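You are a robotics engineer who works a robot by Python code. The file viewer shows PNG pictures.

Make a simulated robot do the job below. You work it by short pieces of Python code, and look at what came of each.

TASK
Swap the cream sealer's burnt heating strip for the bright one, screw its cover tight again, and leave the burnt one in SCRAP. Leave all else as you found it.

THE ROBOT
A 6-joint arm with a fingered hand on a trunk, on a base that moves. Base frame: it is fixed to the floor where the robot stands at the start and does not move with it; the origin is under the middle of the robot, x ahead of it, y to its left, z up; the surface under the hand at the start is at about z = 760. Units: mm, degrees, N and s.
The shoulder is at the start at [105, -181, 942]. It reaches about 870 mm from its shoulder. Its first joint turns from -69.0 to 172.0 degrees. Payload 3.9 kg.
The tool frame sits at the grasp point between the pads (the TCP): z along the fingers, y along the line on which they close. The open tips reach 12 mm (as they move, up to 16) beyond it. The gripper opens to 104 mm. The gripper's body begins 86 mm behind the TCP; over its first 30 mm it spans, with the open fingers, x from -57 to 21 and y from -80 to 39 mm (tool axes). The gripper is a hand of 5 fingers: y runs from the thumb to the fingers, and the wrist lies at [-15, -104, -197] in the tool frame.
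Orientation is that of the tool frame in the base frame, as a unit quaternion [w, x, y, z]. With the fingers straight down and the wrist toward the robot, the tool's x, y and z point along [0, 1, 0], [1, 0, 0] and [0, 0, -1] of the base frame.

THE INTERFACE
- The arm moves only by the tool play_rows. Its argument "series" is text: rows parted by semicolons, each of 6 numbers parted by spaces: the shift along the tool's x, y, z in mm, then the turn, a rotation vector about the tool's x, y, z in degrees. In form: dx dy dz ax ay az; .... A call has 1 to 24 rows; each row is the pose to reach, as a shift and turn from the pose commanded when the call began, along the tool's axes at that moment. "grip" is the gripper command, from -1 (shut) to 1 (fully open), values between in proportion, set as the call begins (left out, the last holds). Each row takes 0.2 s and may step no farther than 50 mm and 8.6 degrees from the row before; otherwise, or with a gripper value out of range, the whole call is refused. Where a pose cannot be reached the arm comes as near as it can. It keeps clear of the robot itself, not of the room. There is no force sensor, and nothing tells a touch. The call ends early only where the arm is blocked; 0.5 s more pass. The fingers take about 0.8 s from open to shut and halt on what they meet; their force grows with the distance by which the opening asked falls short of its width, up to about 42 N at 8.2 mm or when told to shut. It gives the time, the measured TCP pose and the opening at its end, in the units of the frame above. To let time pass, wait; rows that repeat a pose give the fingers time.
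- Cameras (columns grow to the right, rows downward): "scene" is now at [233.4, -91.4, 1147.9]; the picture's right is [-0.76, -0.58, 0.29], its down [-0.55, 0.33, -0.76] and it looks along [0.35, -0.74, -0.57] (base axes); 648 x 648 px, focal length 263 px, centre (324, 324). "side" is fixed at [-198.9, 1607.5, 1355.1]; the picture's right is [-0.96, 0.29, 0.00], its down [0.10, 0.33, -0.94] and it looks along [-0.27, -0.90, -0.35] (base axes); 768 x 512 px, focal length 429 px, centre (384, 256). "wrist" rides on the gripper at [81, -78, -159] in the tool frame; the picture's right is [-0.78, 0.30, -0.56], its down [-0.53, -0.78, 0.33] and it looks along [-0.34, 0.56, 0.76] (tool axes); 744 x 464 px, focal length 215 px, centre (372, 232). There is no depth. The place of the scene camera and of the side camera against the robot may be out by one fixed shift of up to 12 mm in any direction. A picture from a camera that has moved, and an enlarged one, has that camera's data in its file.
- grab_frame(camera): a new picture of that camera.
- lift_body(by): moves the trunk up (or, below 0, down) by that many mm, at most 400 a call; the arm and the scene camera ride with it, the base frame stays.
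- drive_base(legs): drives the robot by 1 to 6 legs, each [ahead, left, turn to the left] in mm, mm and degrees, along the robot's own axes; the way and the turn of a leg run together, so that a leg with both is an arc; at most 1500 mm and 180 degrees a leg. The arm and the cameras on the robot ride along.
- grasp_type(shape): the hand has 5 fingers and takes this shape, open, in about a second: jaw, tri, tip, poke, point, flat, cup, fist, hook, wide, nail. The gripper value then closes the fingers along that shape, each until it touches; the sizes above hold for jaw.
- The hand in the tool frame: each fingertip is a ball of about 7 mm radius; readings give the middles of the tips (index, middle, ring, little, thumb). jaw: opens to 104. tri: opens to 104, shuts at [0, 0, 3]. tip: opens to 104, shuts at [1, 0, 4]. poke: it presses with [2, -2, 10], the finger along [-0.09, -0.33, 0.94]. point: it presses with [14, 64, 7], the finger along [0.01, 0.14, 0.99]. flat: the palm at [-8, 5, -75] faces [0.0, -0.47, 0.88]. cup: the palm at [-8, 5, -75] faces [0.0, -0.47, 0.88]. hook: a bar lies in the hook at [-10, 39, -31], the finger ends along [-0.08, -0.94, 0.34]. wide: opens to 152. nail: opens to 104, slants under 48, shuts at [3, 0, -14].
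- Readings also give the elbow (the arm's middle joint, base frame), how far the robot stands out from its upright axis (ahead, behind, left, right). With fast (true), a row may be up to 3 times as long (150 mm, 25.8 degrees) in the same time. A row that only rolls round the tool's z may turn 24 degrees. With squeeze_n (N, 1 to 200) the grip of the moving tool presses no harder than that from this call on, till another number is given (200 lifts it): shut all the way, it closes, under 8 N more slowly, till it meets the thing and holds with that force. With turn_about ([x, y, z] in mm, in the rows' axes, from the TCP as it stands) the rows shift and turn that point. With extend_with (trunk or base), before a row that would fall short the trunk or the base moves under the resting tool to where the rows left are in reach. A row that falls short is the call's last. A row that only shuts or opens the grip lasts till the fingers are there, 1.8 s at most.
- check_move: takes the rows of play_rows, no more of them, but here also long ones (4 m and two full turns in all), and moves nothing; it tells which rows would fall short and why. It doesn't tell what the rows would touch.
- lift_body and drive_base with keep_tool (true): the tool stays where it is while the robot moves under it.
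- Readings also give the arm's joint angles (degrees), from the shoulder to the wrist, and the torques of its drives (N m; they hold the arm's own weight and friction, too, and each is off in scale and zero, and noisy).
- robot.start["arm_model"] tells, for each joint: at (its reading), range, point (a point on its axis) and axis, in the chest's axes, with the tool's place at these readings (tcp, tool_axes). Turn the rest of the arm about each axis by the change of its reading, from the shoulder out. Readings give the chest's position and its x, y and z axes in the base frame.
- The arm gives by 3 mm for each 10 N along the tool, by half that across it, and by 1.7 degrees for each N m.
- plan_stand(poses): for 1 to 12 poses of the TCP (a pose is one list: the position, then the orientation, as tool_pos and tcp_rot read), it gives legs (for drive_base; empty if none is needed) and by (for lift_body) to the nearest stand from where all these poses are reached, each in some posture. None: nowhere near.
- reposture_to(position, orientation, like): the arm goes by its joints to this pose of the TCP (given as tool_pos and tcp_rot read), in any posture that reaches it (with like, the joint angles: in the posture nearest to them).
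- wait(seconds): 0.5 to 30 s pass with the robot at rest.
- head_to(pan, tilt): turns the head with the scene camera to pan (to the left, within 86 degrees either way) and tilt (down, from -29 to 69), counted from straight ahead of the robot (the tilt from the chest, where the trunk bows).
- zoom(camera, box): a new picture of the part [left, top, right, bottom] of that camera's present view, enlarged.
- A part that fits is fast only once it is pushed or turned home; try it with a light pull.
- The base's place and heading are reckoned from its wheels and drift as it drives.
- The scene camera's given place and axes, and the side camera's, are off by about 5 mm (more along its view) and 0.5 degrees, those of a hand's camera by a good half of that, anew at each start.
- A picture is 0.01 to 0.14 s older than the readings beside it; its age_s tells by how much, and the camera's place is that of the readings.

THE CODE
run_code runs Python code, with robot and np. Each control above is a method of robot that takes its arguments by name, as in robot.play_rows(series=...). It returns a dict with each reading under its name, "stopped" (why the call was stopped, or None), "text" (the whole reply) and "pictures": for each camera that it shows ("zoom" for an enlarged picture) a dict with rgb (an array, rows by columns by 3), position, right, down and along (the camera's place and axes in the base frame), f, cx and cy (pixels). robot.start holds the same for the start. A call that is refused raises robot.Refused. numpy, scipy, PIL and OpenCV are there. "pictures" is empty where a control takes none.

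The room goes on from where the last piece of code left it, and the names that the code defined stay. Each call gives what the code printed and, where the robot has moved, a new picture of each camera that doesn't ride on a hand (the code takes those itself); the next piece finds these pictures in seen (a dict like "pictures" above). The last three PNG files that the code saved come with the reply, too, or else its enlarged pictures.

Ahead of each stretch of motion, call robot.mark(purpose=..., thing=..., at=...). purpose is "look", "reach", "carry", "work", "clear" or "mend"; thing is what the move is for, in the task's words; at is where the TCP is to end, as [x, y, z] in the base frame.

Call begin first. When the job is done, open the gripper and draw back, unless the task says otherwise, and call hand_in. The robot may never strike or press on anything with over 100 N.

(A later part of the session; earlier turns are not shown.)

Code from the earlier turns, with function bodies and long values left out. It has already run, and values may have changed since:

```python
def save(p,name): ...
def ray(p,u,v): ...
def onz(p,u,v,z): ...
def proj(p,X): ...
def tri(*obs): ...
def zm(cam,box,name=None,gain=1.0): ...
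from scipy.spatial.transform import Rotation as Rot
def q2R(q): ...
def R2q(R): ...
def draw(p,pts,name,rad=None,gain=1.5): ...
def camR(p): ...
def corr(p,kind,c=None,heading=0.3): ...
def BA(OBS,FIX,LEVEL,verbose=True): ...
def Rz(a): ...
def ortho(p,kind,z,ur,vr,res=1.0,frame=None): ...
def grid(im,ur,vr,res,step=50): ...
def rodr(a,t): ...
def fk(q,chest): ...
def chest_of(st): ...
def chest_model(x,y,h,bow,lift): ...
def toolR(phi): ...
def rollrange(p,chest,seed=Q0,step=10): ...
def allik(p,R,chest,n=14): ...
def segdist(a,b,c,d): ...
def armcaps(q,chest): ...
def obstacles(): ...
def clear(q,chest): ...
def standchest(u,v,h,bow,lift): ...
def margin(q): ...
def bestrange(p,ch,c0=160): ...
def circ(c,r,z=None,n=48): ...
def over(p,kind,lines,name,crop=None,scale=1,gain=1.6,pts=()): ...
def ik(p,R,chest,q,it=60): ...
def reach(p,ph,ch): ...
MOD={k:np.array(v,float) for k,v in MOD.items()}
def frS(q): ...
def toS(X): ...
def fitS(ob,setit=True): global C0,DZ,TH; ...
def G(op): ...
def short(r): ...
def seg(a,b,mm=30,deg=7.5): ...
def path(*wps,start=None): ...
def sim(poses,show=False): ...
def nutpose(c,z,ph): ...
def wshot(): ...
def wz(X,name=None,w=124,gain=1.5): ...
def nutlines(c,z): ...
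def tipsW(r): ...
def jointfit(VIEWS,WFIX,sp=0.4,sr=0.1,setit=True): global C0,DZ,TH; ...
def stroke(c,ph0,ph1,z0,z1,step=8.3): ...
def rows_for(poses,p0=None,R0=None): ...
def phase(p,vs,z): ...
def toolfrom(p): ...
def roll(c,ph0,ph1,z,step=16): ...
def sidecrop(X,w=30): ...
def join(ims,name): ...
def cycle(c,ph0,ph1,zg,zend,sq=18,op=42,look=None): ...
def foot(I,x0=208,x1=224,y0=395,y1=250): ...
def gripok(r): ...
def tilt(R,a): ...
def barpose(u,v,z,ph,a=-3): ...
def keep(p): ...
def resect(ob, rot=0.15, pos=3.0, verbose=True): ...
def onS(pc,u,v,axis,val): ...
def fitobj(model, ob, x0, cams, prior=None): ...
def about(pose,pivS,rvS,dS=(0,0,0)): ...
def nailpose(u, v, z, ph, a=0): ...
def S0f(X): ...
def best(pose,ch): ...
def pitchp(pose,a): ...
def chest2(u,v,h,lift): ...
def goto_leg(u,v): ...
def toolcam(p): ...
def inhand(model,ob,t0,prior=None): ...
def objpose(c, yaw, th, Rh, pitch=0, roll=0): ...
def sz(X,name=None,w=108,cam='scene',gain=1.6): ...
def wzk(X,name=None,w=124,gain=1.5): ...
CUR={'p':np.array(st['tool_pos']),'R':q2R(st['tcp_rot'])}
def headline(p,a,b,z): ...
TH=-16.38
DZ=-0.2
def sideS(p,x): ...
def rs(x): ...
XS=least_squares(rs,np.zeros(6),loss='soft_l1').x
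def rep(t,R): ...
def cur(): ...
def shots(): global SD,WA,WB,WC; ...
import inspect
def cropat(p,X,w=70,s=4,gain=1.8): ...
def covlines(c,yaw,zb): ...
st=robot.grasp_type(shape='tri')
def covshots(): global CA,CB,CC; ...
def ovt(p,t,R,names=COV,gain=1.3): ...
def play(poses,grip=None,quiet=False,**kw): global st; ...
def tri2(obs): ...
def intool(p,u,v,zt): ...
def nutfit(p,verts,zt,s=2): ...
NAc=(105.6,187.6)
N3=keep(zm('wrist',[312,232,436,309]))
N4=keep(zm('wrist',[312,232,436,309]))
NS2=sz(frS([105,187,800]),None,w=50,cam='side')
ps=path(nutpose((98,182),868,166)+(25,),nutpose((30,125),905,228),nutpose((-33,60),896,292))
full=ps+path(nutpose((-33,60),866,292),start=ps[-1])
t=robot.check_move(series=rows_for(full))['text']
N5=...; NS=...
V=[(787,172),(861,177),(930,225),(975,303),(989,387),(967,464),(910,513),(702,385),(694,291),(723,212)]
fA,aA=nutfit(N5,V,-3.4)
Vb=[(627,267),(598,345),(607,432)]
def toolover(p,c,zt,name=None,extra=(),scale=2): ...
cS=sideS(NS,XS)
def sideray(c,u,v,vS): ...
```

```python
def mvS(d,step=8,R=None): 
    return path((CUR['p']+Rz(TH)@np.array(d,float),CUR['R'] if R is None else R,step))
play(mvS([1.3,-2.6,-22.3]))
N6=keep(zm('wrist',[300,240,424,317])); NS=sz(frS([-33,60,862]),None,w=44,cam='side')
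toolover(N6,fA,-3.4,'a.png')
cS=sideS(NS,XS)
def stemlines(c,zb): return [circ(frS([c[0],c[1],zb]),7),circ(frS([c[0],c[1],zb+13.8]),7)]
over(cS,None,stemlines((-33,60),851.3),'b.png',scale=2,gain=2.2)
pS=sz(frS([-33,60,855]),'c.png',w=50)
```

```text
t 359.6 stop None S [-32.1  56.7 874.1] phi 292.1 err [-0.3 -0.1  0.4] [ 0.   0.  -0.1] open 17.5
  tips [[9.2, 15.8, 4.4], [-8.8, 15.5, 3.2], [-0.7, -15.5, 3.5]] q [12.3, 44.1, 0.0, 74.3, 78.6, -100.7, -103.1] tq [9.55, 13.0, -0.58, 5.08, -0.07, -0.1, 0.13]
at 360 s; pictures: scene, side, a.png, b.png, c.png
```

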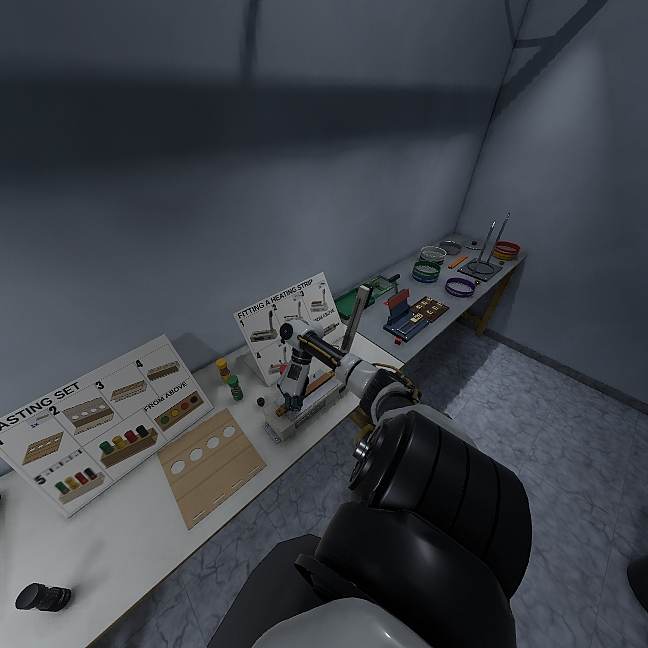

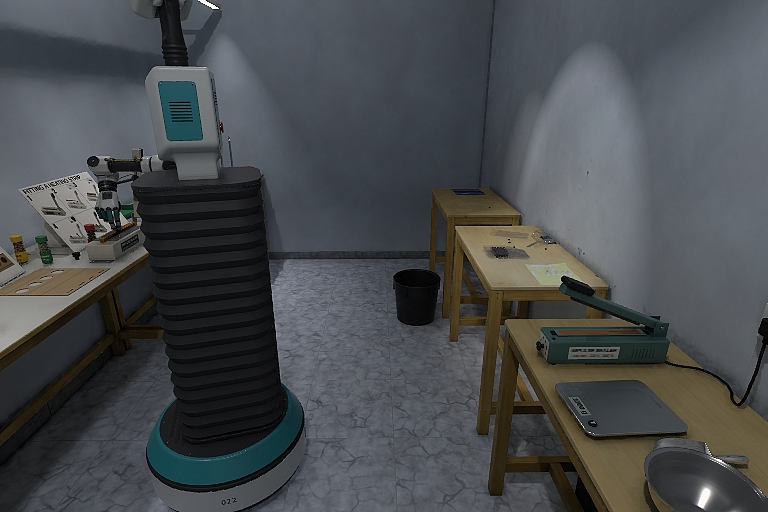

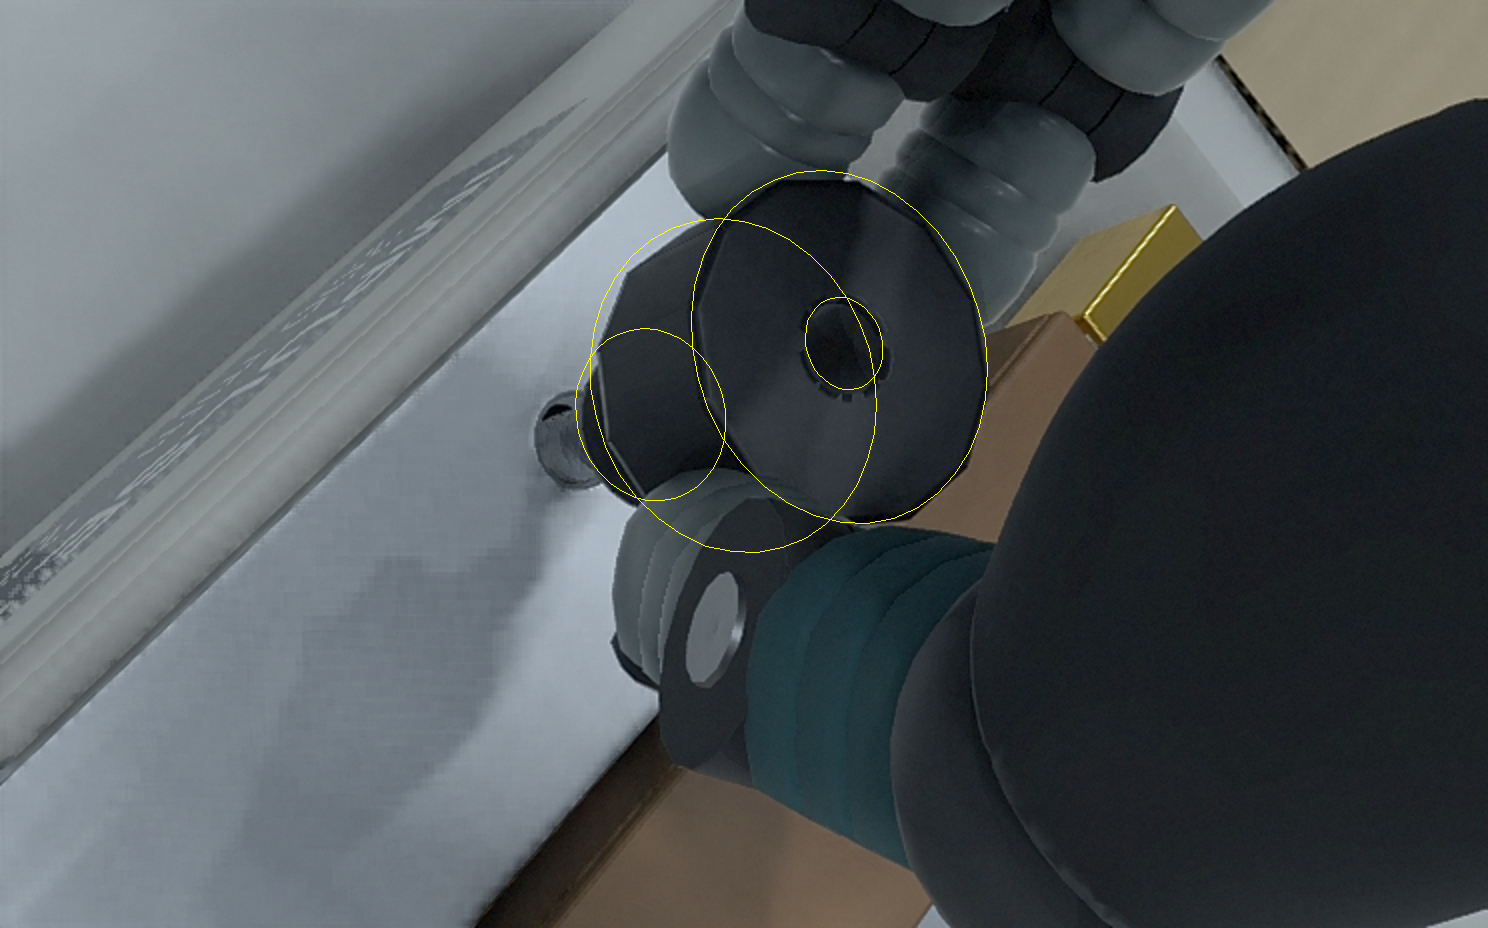

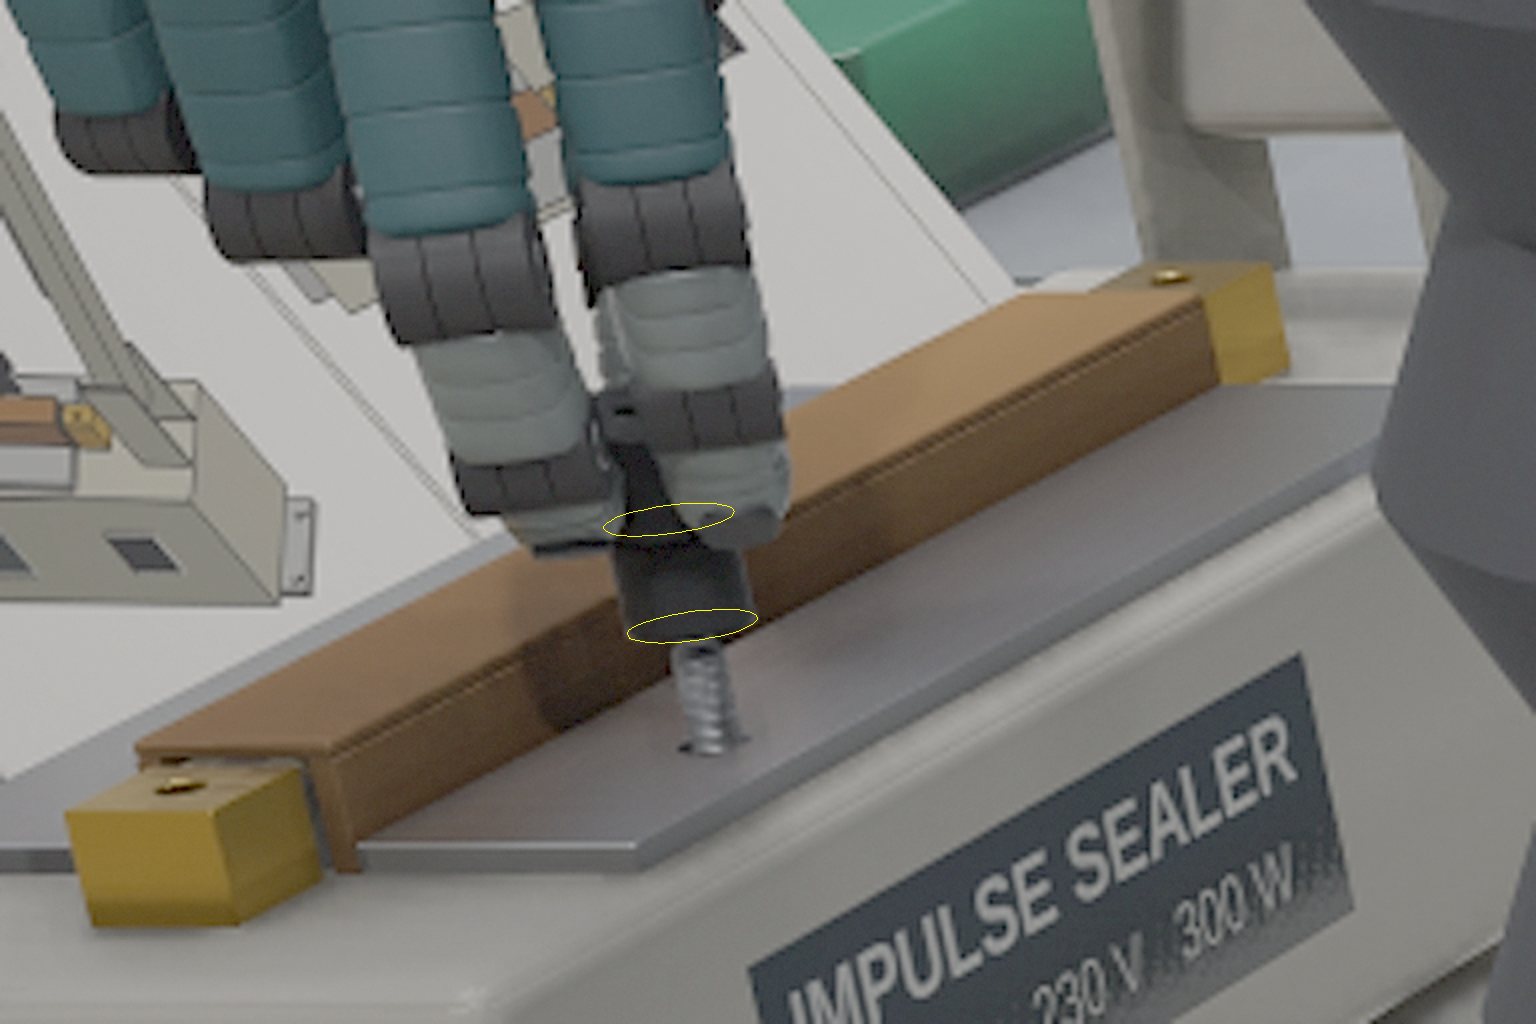

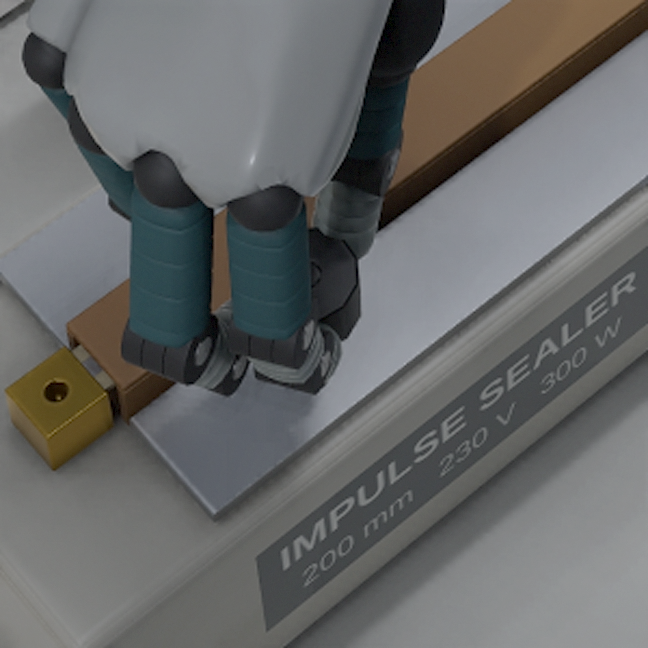

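```python
s5=intool(N5,516.5/2,497.5/2,49.1); h5=intool(N5,457/2,514/2,62.2); h6=intool(N6,578/2,440/2,40.1); n6=intool(N6,845/2,347/2,-3.4)
print(s5,h5,h6,n6)
d=(h6+s5-h5-n6); d[2]=0; print('stud minus nut, tool',d.round(2),'S',(Rz(-TH)@CUR['R']@d).round(2))
```

```text
[-1.5 -0.6 49.1] [-1.7  0.1 62.2] [-1.2  3.2 40.1] [-0.5  2.  -3.4]
stud minus nut, tool [-0.5  0.5  0. ] S [0.3 0.6 0. ]
at 360 s; pictures: none, as the robot has not moved
```

```python
play(mvS([-0.15,0.3,-7.0],2.4))
def nutlook(c,zb,f,name='a.png'):
    global N7,NS
    N7=keep(zm('wrist',[300,240,424,317])); NS=sz(frS([c[0],c[1],862]),None,w=44,cam='side')
    I1=toolover(N7,f,-3.4,None,scale=1); cS=sideS(NS,XS); u,v=proj(cS,frS([c[0],c[1],850]))
    I2=over(cS,None,stemlines(c,zb),None,crop=(int(u)-110,int(v)-120,int(u)+110,int(v)+112),scale=2,gain=2.2)
    join([I1,I2],name)
fA=n6[:2]
nutlook((-33,60),844.5,fA)
```

```text
t 360.5 stop None S [-32.   56.  869.2] phi 292.1 err [-0.4 -1.1  2.5] [ 0.1  0.  -0.1] open 17.5
  tips [[9.2, 15.8, 4.4], [-9.1, 17.3, 2.7], [-0.7, -15.5, 3.5]] q [12.7, 43.4, 0.0, 72.9, 77.6, -100.5, -104.1] tq [10.09, 12.72, -0.31, 4.92, -0.42, -0.05, -0.01]
at 361 s; pictures: scene, side, a.png
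```

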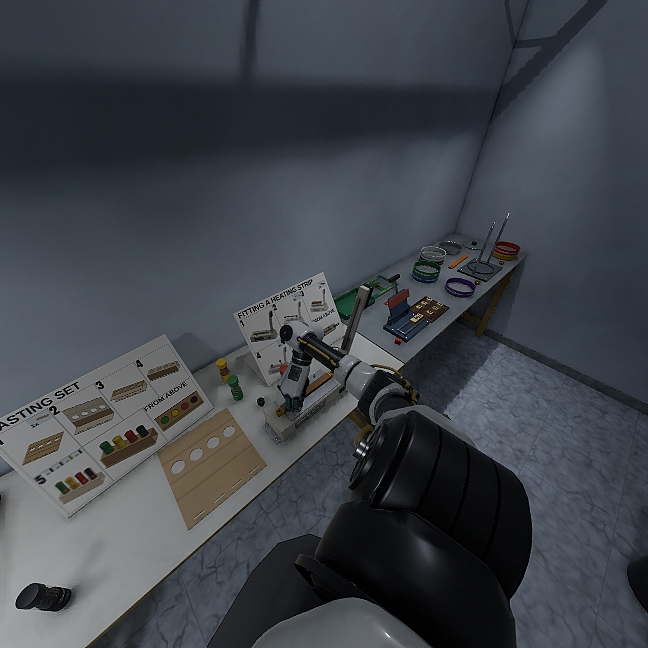

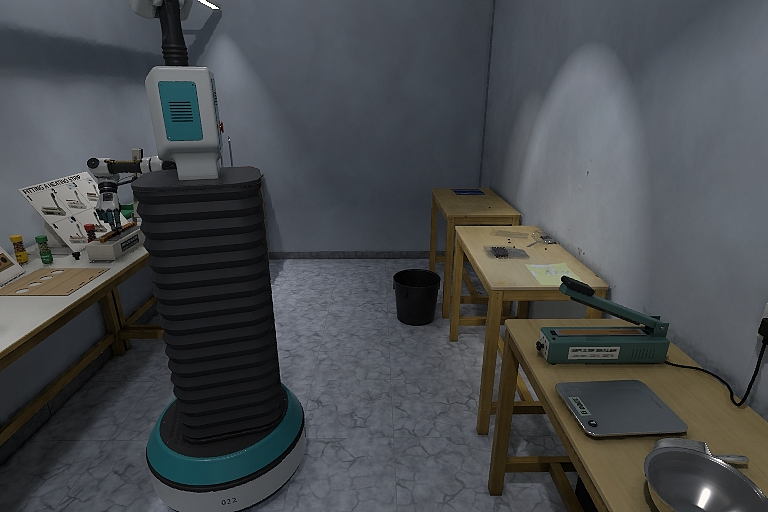

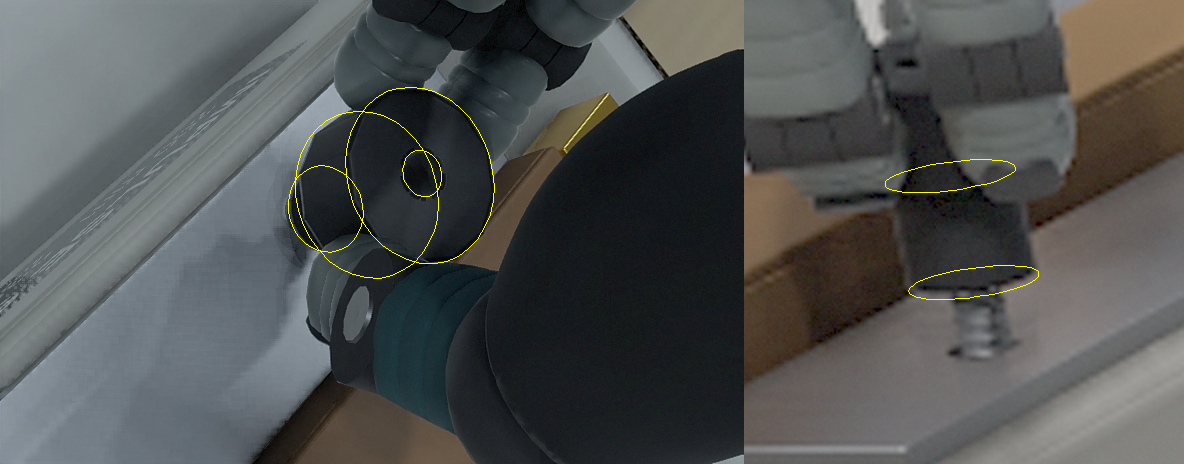

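```python
play(mvS([0,0,-6.6],2.3))
nutlook((-33,60),839.9,fA)
print(toS(CUR['p']))
```

```text
t 361.4 stop None S [-32.1  57.3 863. ] phi 292.1 err [-0.1  0.1  2.9] [-0.2 -0.1 -0.1] open 17.4
  tips [[9.2, 15.8, 4.4], [-9.1, 17.3, 2.7], [-0.6, -15.7, 3.5]] q [13.2, 42.7, 0.0, 71.7, 76.8, -100.4, -105.1] tq [8.82, 11.35, -0.7, 3.94, -0.63, 0.2, -0.06]
[-32.   57.2 860.1]
at 361 s; pictures: scene, side, a.png
```

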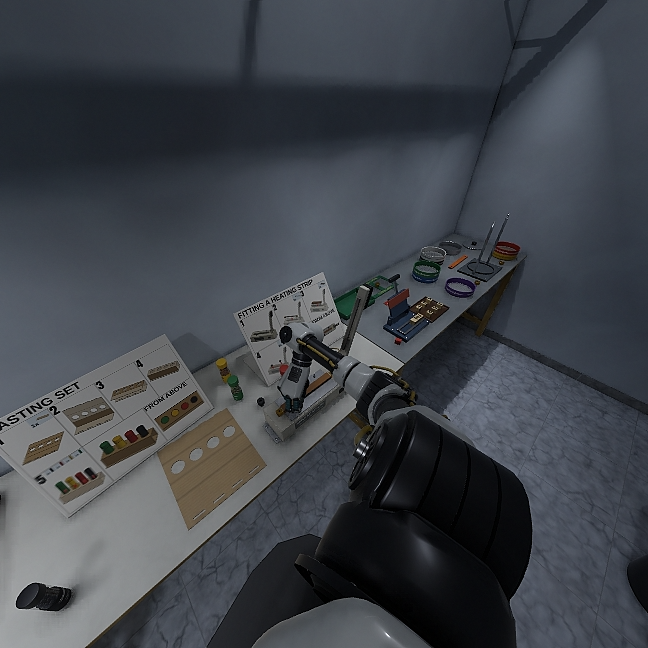

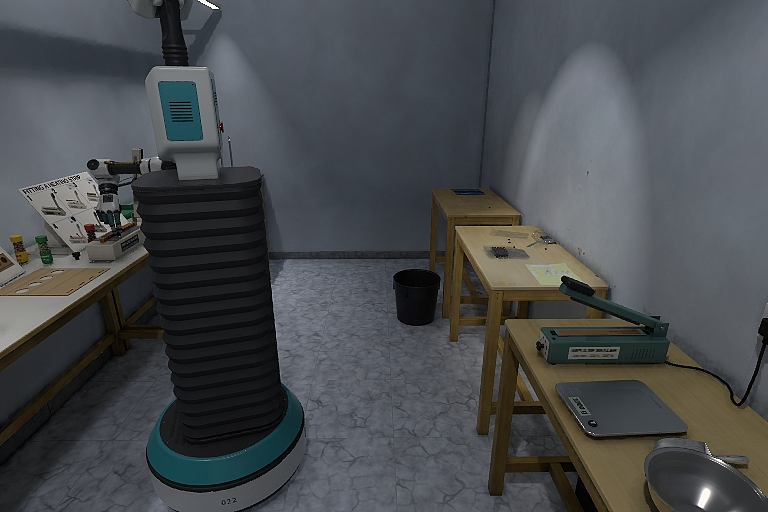

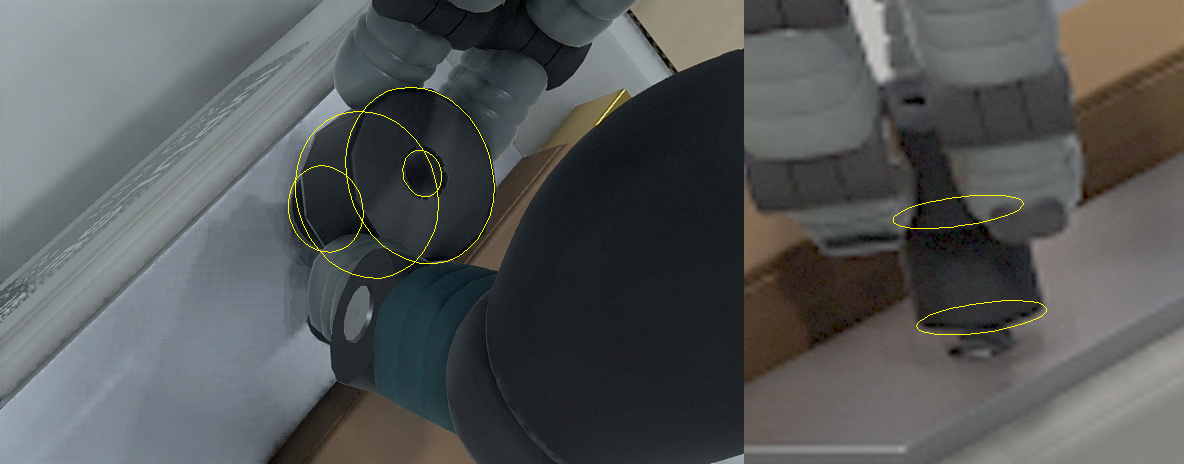

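```python
OFF=np.array([-0.4,1.4,0]); Ac=(-32.4,58.9)
ps=stroke(Ac,292,88,860.1,860.0,step=8.55); print(len(ps),toS(nutpose(Ac,860.1,292)[0]).round(1))
t=robot.check_move(series=rows_for(ps))['text']; print(t)
if t.startswith('every row is in reach'):
    robot.mark(purpose='work',thing='thumb nut',at=ps[-1][0].tolist())
    play(ps); print(gripok(st)); turnedA=204
    nutlook((-33,60),839.9,fA)
```

```text
24 [-32.2  57.5 860.1]
every row is in reach
fingertips at the last pose, as now bent (base frame): [[331.0, -288.0, 856.0], [314.0, -284.0, 858.0], [305.0, -258.0, 926.0], [294.0, -254.0, 931.0], [332.0, -255.0, 857.0]]
t 366.8 stop None S [-32.2  58.6 862. ] phi 88.0 err [-0.7 -1.5  2. ] [ 0.1 -0.   0. ] open 17.9
  tips [[10.4, 15.7, 3.5], [-10.2, 16.6, 2.8], [-0.3, -16.5, 3.1]] q [4.8, 15.4, 0.0, 88.1, -20.7, -102.8, 102.5] tq [6.19, 5.39, -0.6, 4.73, -0.83, -1.1, -0.12]
True
at 367 s; pictures: scene, side, a.png
```

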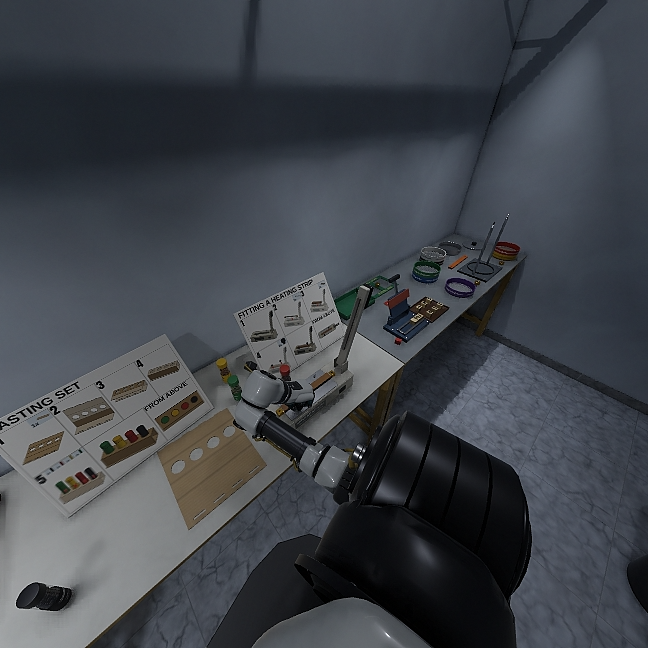

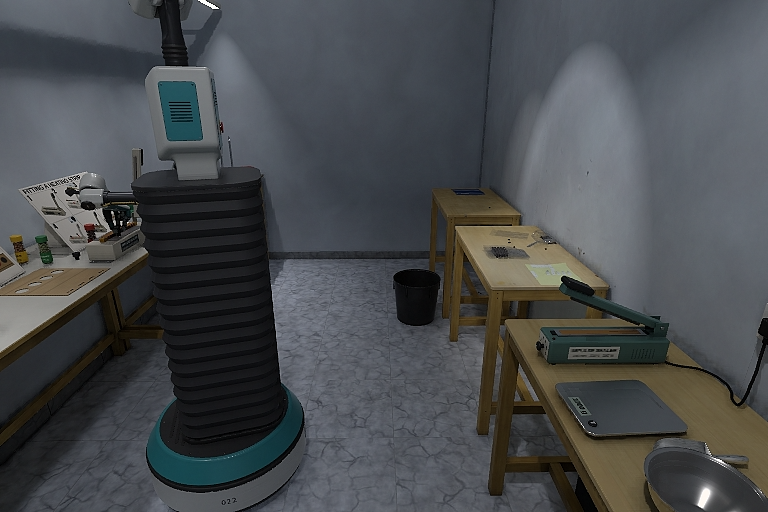

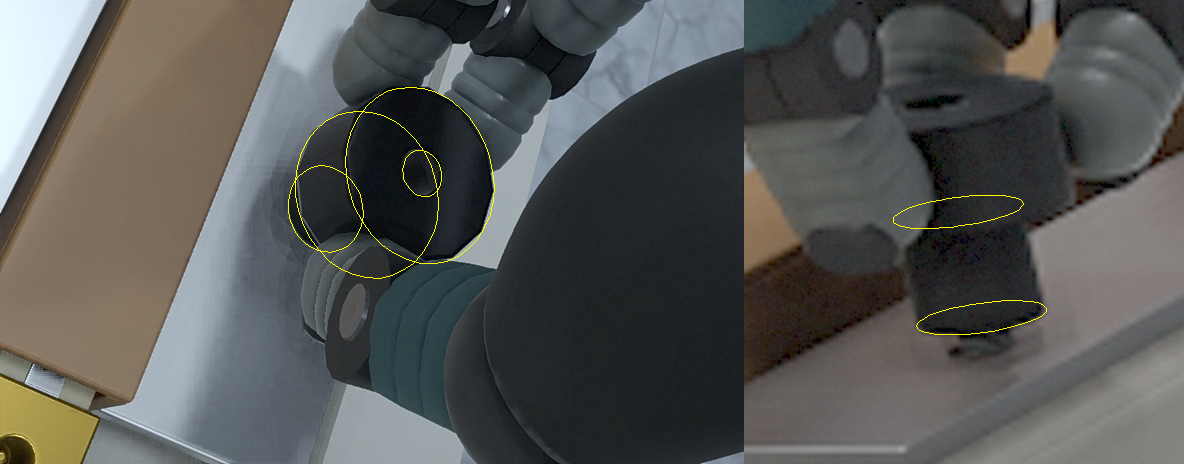

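```python
def tipsover(c,z,name,r=7.0):
    NS=sz(frS([c[0],c[1],862]),None,w=44,cam='side'); cS=sideS(NS,XS); L=[]
    p=CUR['p'].copy(); p[2]=z+DZ
    for i in (0,1,4):
        X=p+CUR['R']@np.array(st['fingertips'][i]); d=X-cS['position']; d/=np.linalg.norm(d); a=np.cross(d,[0,0,1]); a/=np.linalg.norm(a); b=np.cross(d,a)
        L.append([X+r*(np.cos(t)*a+np.sin(t)*b) for t in np.linspace(0,2*np.pi,37)])
    u,v=proj(cS,frS([c[0],c[1],850]))
    return over(cS,None,L,name,crop=(int(u)-170,int(v)-150,int(u)+150,int(v)+90),scale=3,gain=2.2)
tipsover(Ac,862,'a.png')
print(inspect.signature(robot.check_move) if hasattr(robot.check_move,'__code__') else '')
```

```text
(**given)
at 367 s; pictures: a.png
```

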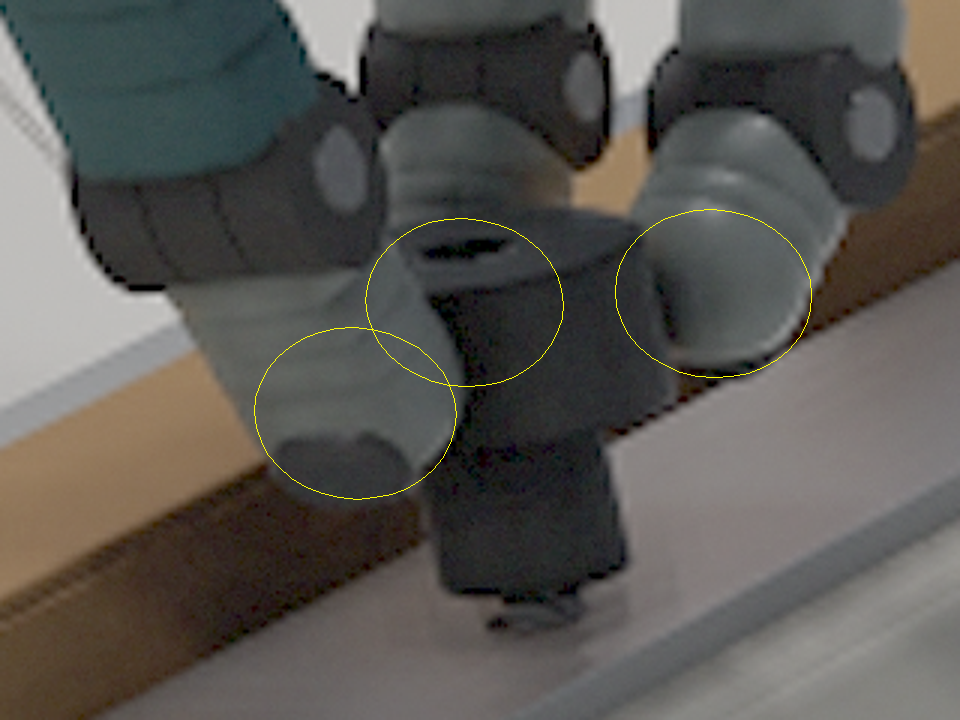

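```python
def back(c,ph1,ph0,z,op=42):
    # open, and roll back round the nut
    p0=CUR['p'].copy(); pe=nutpose(c,z,ph0)[0]
    ps=[(p0,CUR['R'])]
    ps+=[(p0,toolR(ph1+(ph0-8-ph1)*s)) for s in np.arange(1,(n:=int(np.ceil((ph0-8-ph1)/17)))+1)/n]
    ps+=[nutpose(c,z,ph0)]
    return ps
z0=862.3
ps=[nutpose(Ac,z0,88)]
p0=ps[0][0]; n=12
ps+=[(p0,toolR(88+(290-88)*s)) for s in np.arange(1,n+1)/n]+[nutpose(Ac,z0,298)]
t=robot.check_move(series=rows_for(ps))['text']; print(t)
if t.startswith('every row is in reach'):
    play([cur()]+ps,grip=G(43))
    nutlook((-33,60),839.9,fA)
    toolover(N7,fA,-4.5,'b.png')
```

```text
Traceback (most recent call last):
  File "code143", line 5
SyntaxError: assignment expression cannot be used in a comprehension iterable expression
at 367 s; pictures: none, as the robot has not moved
```

```python
def back(c,ph1,ph0,z):
    p0=nutpose(c,z,ph1)[0]; pe=nutpose(c,z,ph0)[0]; n=int(np.ceil((ph0-8-ph1)/17))
    return [(p0,toolR(ph1))]+[(p0,toolR(ph1+(ph0-8-ph1)*s)) for s in np.arange(1,n+1)/n]+[nutpose(c,z,ph0)]
z0=862.3
ps=[cur()]+back(Ac,88,298,z0)
t=robot.check_move(series=rows_for(ps))['text']; print(t)
if t.startswith('every row is in reach'):
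    play(ps,grip=G(44))
    nutlook((-33,60),839.9,fA)
    toolover(N7,fA,-4.5,'b.png')
```

```text
every row is in reach
fingertips at the last pose, as now bent (base frame): [[314.0, -260.0, 860.0], [333.0, -255.0, 860.0], [352.0, -272.0, 929.0], [364.0, -270.0, 934.0], [330.0, -289.0, 860.0]]
t 371.3 stop None S [-31.3  56.8 863.5] phi 298.1 err [ 0.6 -0.9  1.2] [-0.3 -0.1 -0.1] open 45.0
  tips [[9.5, 29.1, 3.4], [-8.9, 29.1, 3.0], [-0.7, -30.7, 3.3]] q [15.7, 41.0, 0.0, 69.6, 73.4, -104.8, -110.7] tq [10.32, 11.4, -0.76, 4.97, -0.08, -0.35, 0.02]
at 371 s; pictures: scene, side, a.png, b.png
```

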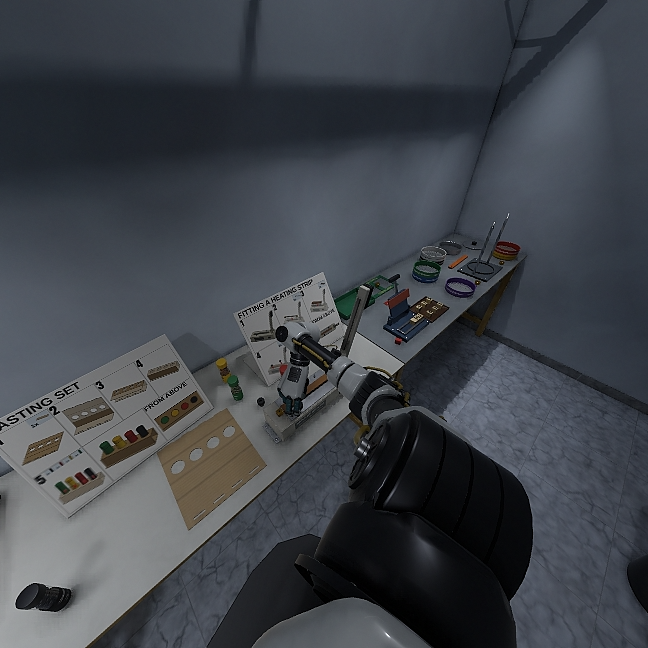

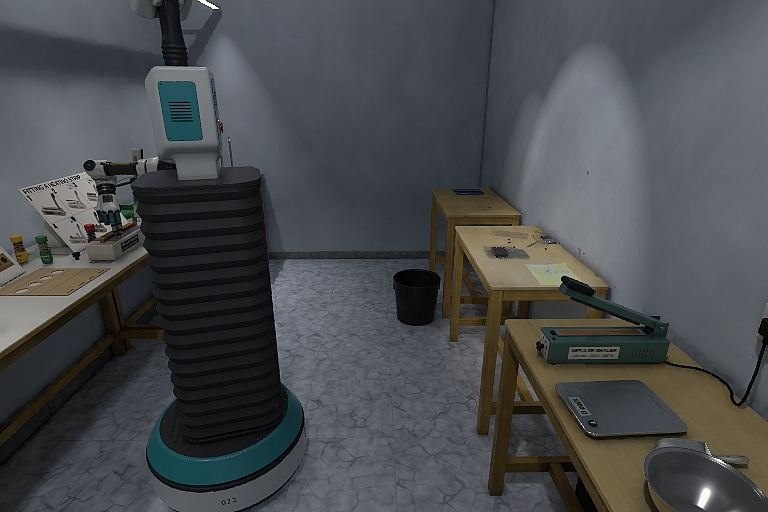

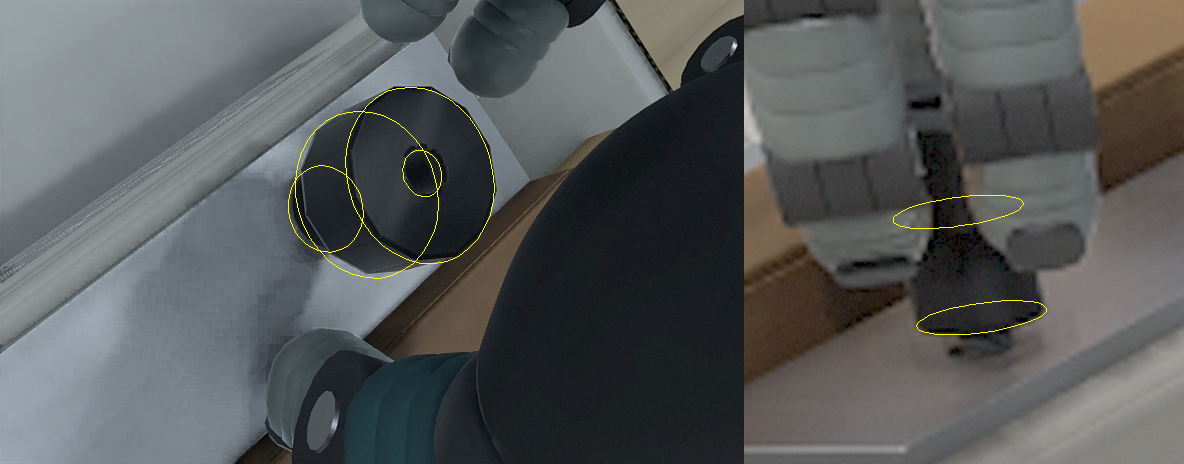

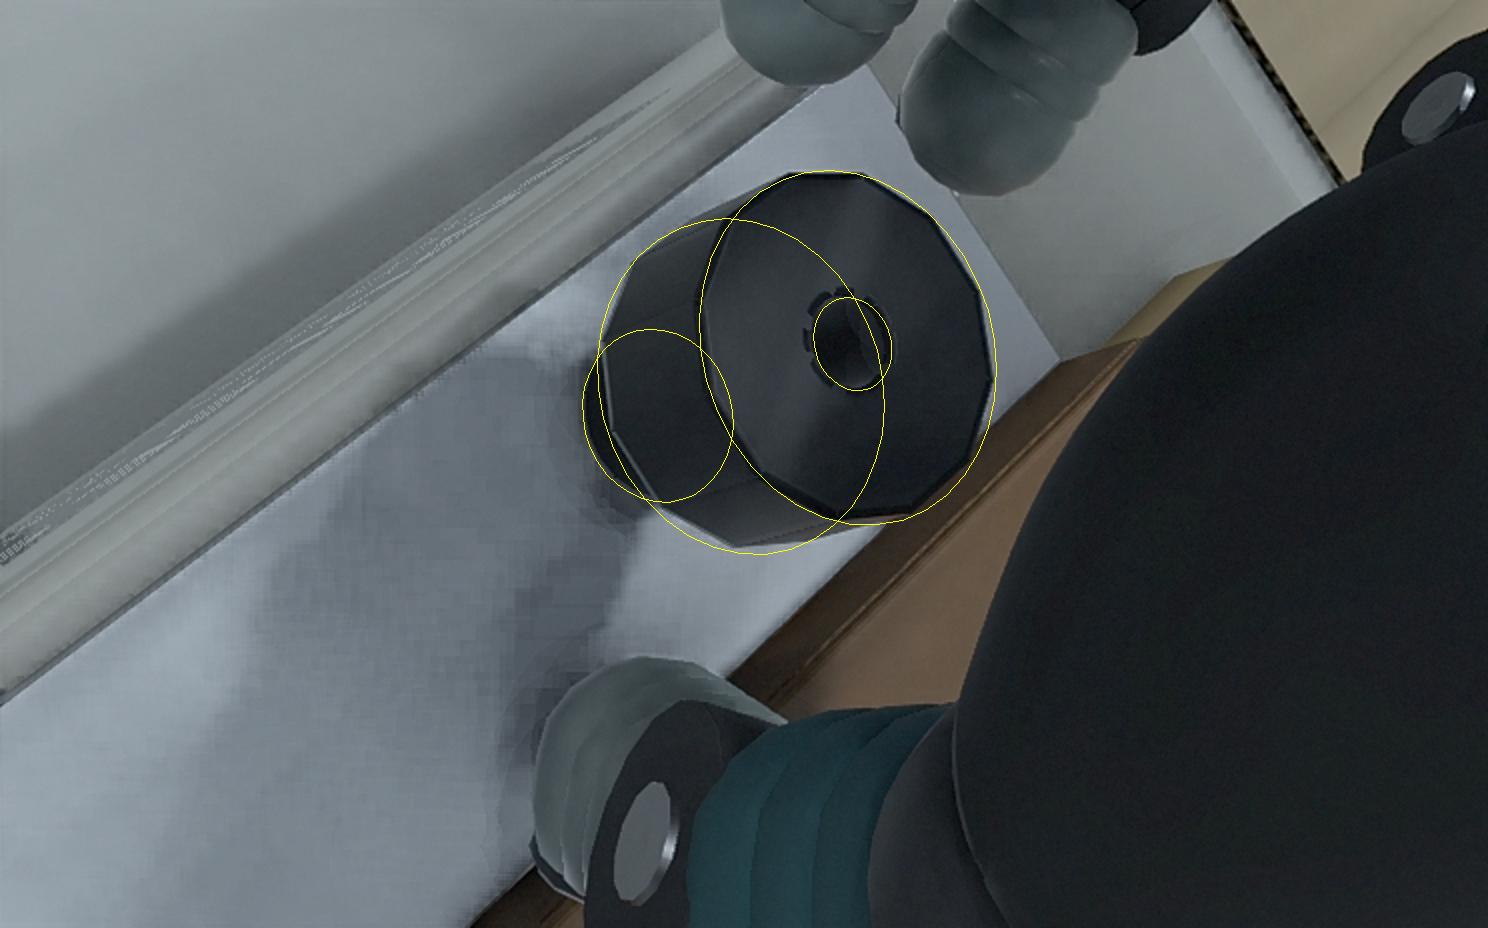

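```python
def turn(az,step=10.5,quiet=False):
    # roll round the nut's axis; az>0 is clockwise seen from above
    global st
    n=int(np.ceil(abs(az)/step))
    r=robot.play_rows(series='; '.join('0 0 0 0 0 %.2f'%(az*k/n) for k in range(1,n+1)),turn_about=OFF.tolist()); st=r
    if r['stopped'] or 'out of reach' in r['text']:
        CUR['p']=np.array(r['tool_pos']);CUR['R']=q2R(r['tcp_rot']); print(r['text']); raise RuntimeError('stopped')
    c=CUR['p']+CUR['R']@OFF; CUR['R']=CUR['R']@Rot.from_euler('z',az,degrees=True).as_matrix(); CUR['p']=c-CUR['R']@OFF
    if not quiet: short(r)
play([cur()],grip=G(12),squeeze_n=18); print(gripok(st))
assert gripok(st)
turn(210); turnedA+=210; print(gripok(st))
nutlook((-33,60),839.9,fA)
```

```text
t 372.6 stop None S [-31.7  57.2 863.4] phi 298.0 err [ 0.3 -0.4  1.1] [-0.2  0.1  0. ] open 18.4
  tips [[8.4, 15.8, 3.9], [-8.5, 16.8, 4.7], [-0.5, -16.6, 1.7]] q [15.8, 40.9, 0.0, 69.5, 73.3, -104.8, -110.5] tq [11.13, 13.04, -0.39, 5.03, -0.49, -0.14, 0.02]
True
t 377.1 stop None S [-31.6  61.5 863.2] phi 87.6 err [0.7 1.1 0.9] [-0.1  0.1  0.4] open 17.7
  tips [[9.0, 14.5, 4.5], [-10.1, 15.5, 2.6], [-0.6, -16.9, 3.6]] q [4.8, 15.4, 0.0, 88.3, -20.9, -103.1, 102.7] tq [7.38, 6.47, -0.74, 6.02, -1.75, -1.13, 0.0]
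True
at 377 s; pictures: scene, side, a.png
```

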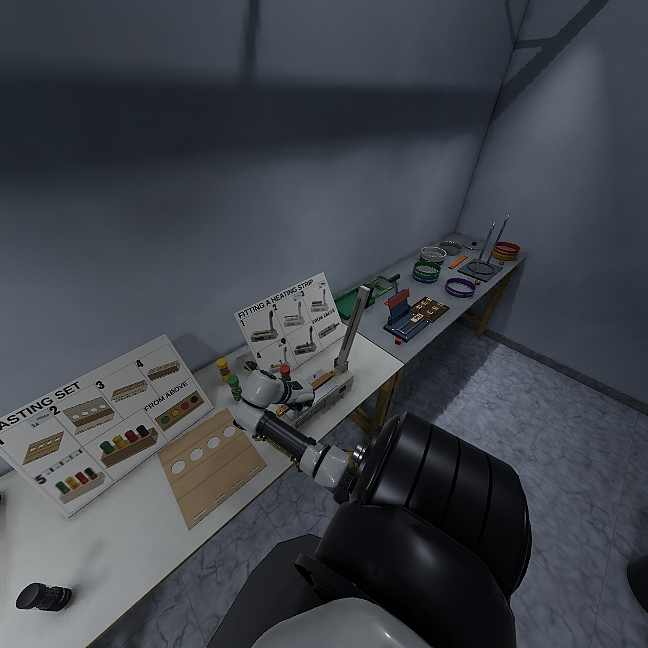

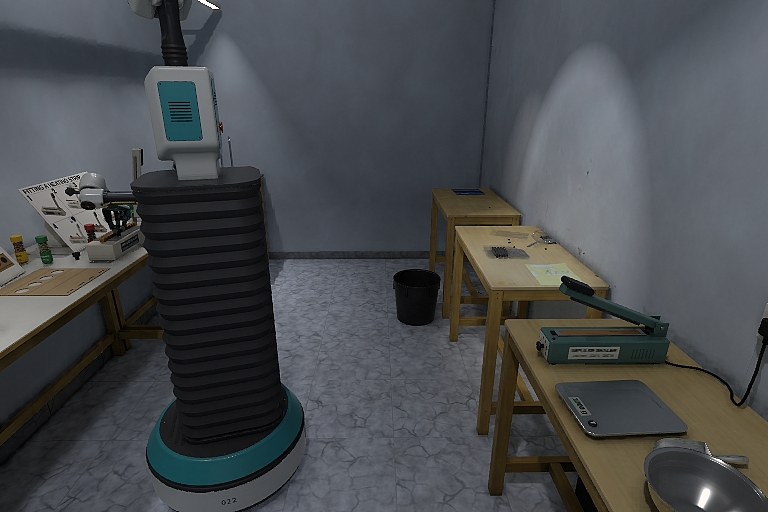

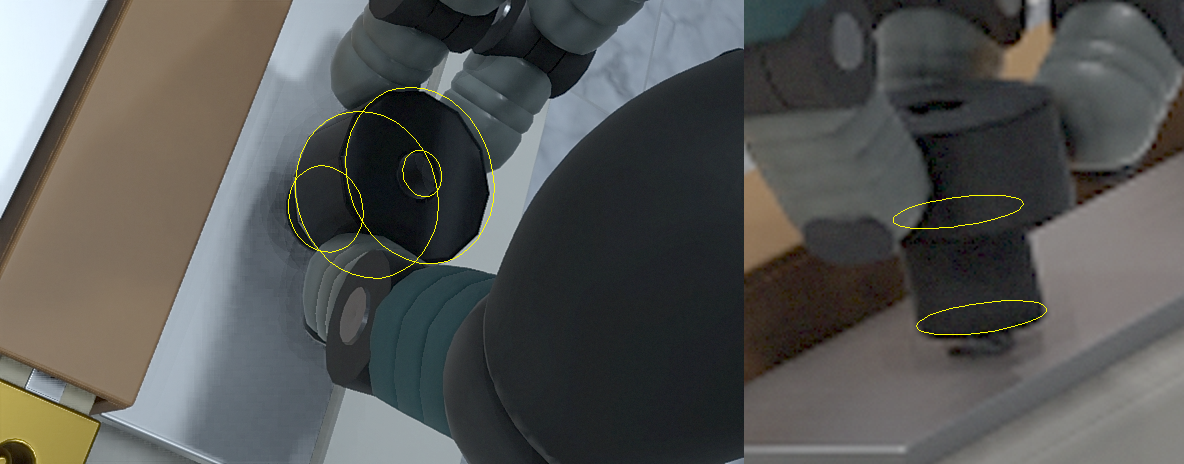

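```python
def sidenut(c,w=44):
    NS=sz(frS([c[0],c[1],862]),None,w=w,cam='side'); cS=sideS(NS,XS); u,v=proj(cS,frS([c[0],c[1],850]))
    return over(cS,None,[],None,crop=(int(u)-80,int(v)-100,int(u)+90,int(v)+100),scale=2,gain=2.2)
def cyc(c,ph1,ph0,z,az,sq=18,step=10.5):
    play([cur()]+back(c,ph1,ph0,z),grip=G(44),quiet=True)
    play([cur()],grip=G(12),squeeze_n=sq,quiet=True)
    if not gripok(st): print('grip?',st['fingertips']); raise RuntimeError('grip')
    turn(az,step)
ims=[]
for z in (862.0,861.7,861.5,861.3):
    cyc(Ac,88,298,z,210); turnedA+=210; ims.append(sidenut((-33,60)))
    if not gripok(st): print('grip changed'); break
join(ims,'b.png'); print(turnedA)
nutlook((-33,60),835.9,fA)
```

```text
t 387.4 stop None S [-30.5  59.5 862.6] phi 87.9 err [ 1.2 -1.1  0.6] [-0.1 -0.2  0.1] open 16.7
  tips [[9.9, 13.6, 3.9], [-8.2, 16.6, 3.2], [-0.9, -17.5, 2.6]] q [4.9, 15.4, 0.0, 88.1, -21.0, -103.1, 102.4] tq [7.9, 4.46, -0.54, 5.77, -1.37, -0.95, -0.06]
t 397.8 stop None S [-32.6  59.4 861.9] phi 88.0 err [-0.8 -0.6  0.2] [ 0.1 -0.   0. ] open 17.0
  tips [[8.8, 13.6, 4.0], [-8.5, 16.0, 4.6], [-1.6, -17.1, 2.3]] q [4.8, 15.4, 0.0, 88.2, -20.9, -102.9, 102.4] tq [8.18, 5.16, -0.33, 6.14, -1.6, -1.14, 0.02]
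t 408.1 stop None S [-31.8  59.7 863.1] phi 87.9 err [-0.  -0.5  1.6] [-0.2  0.   0.1] open 18.5
  tips [[8.8, 14.6, 4.3], [-9.3, 15.6, 4.1], [-0.2, -17.1, 2.7]] q [4.8, 15.3, 0.0, 88.1, -21.1, -103.0, 102.5] tq [7.32, 5.77, -0.43, 6.22, -1.44, -1.05, -0.03]
t 418.4 stop None S [-30.9  59.2 861.9] phi 88.1 err [ 0.7 -1.3  0.6] [-0.2  0.  -0.1] open 16.6
  tips [[8.9, 15.1, 3.6], [-8.1, 16.0, 4.2], [0.2, -17.7, 3.1]] q [4.8, 15.4, 0.0, 88.1, -21.1, -102.8, 102.4] tq [7.81, 5.33, -0.43, 6.15, -1.48, -0.87, 0.03]
1254
at 418 s; pictures: scene, side, b.png, a.png
```

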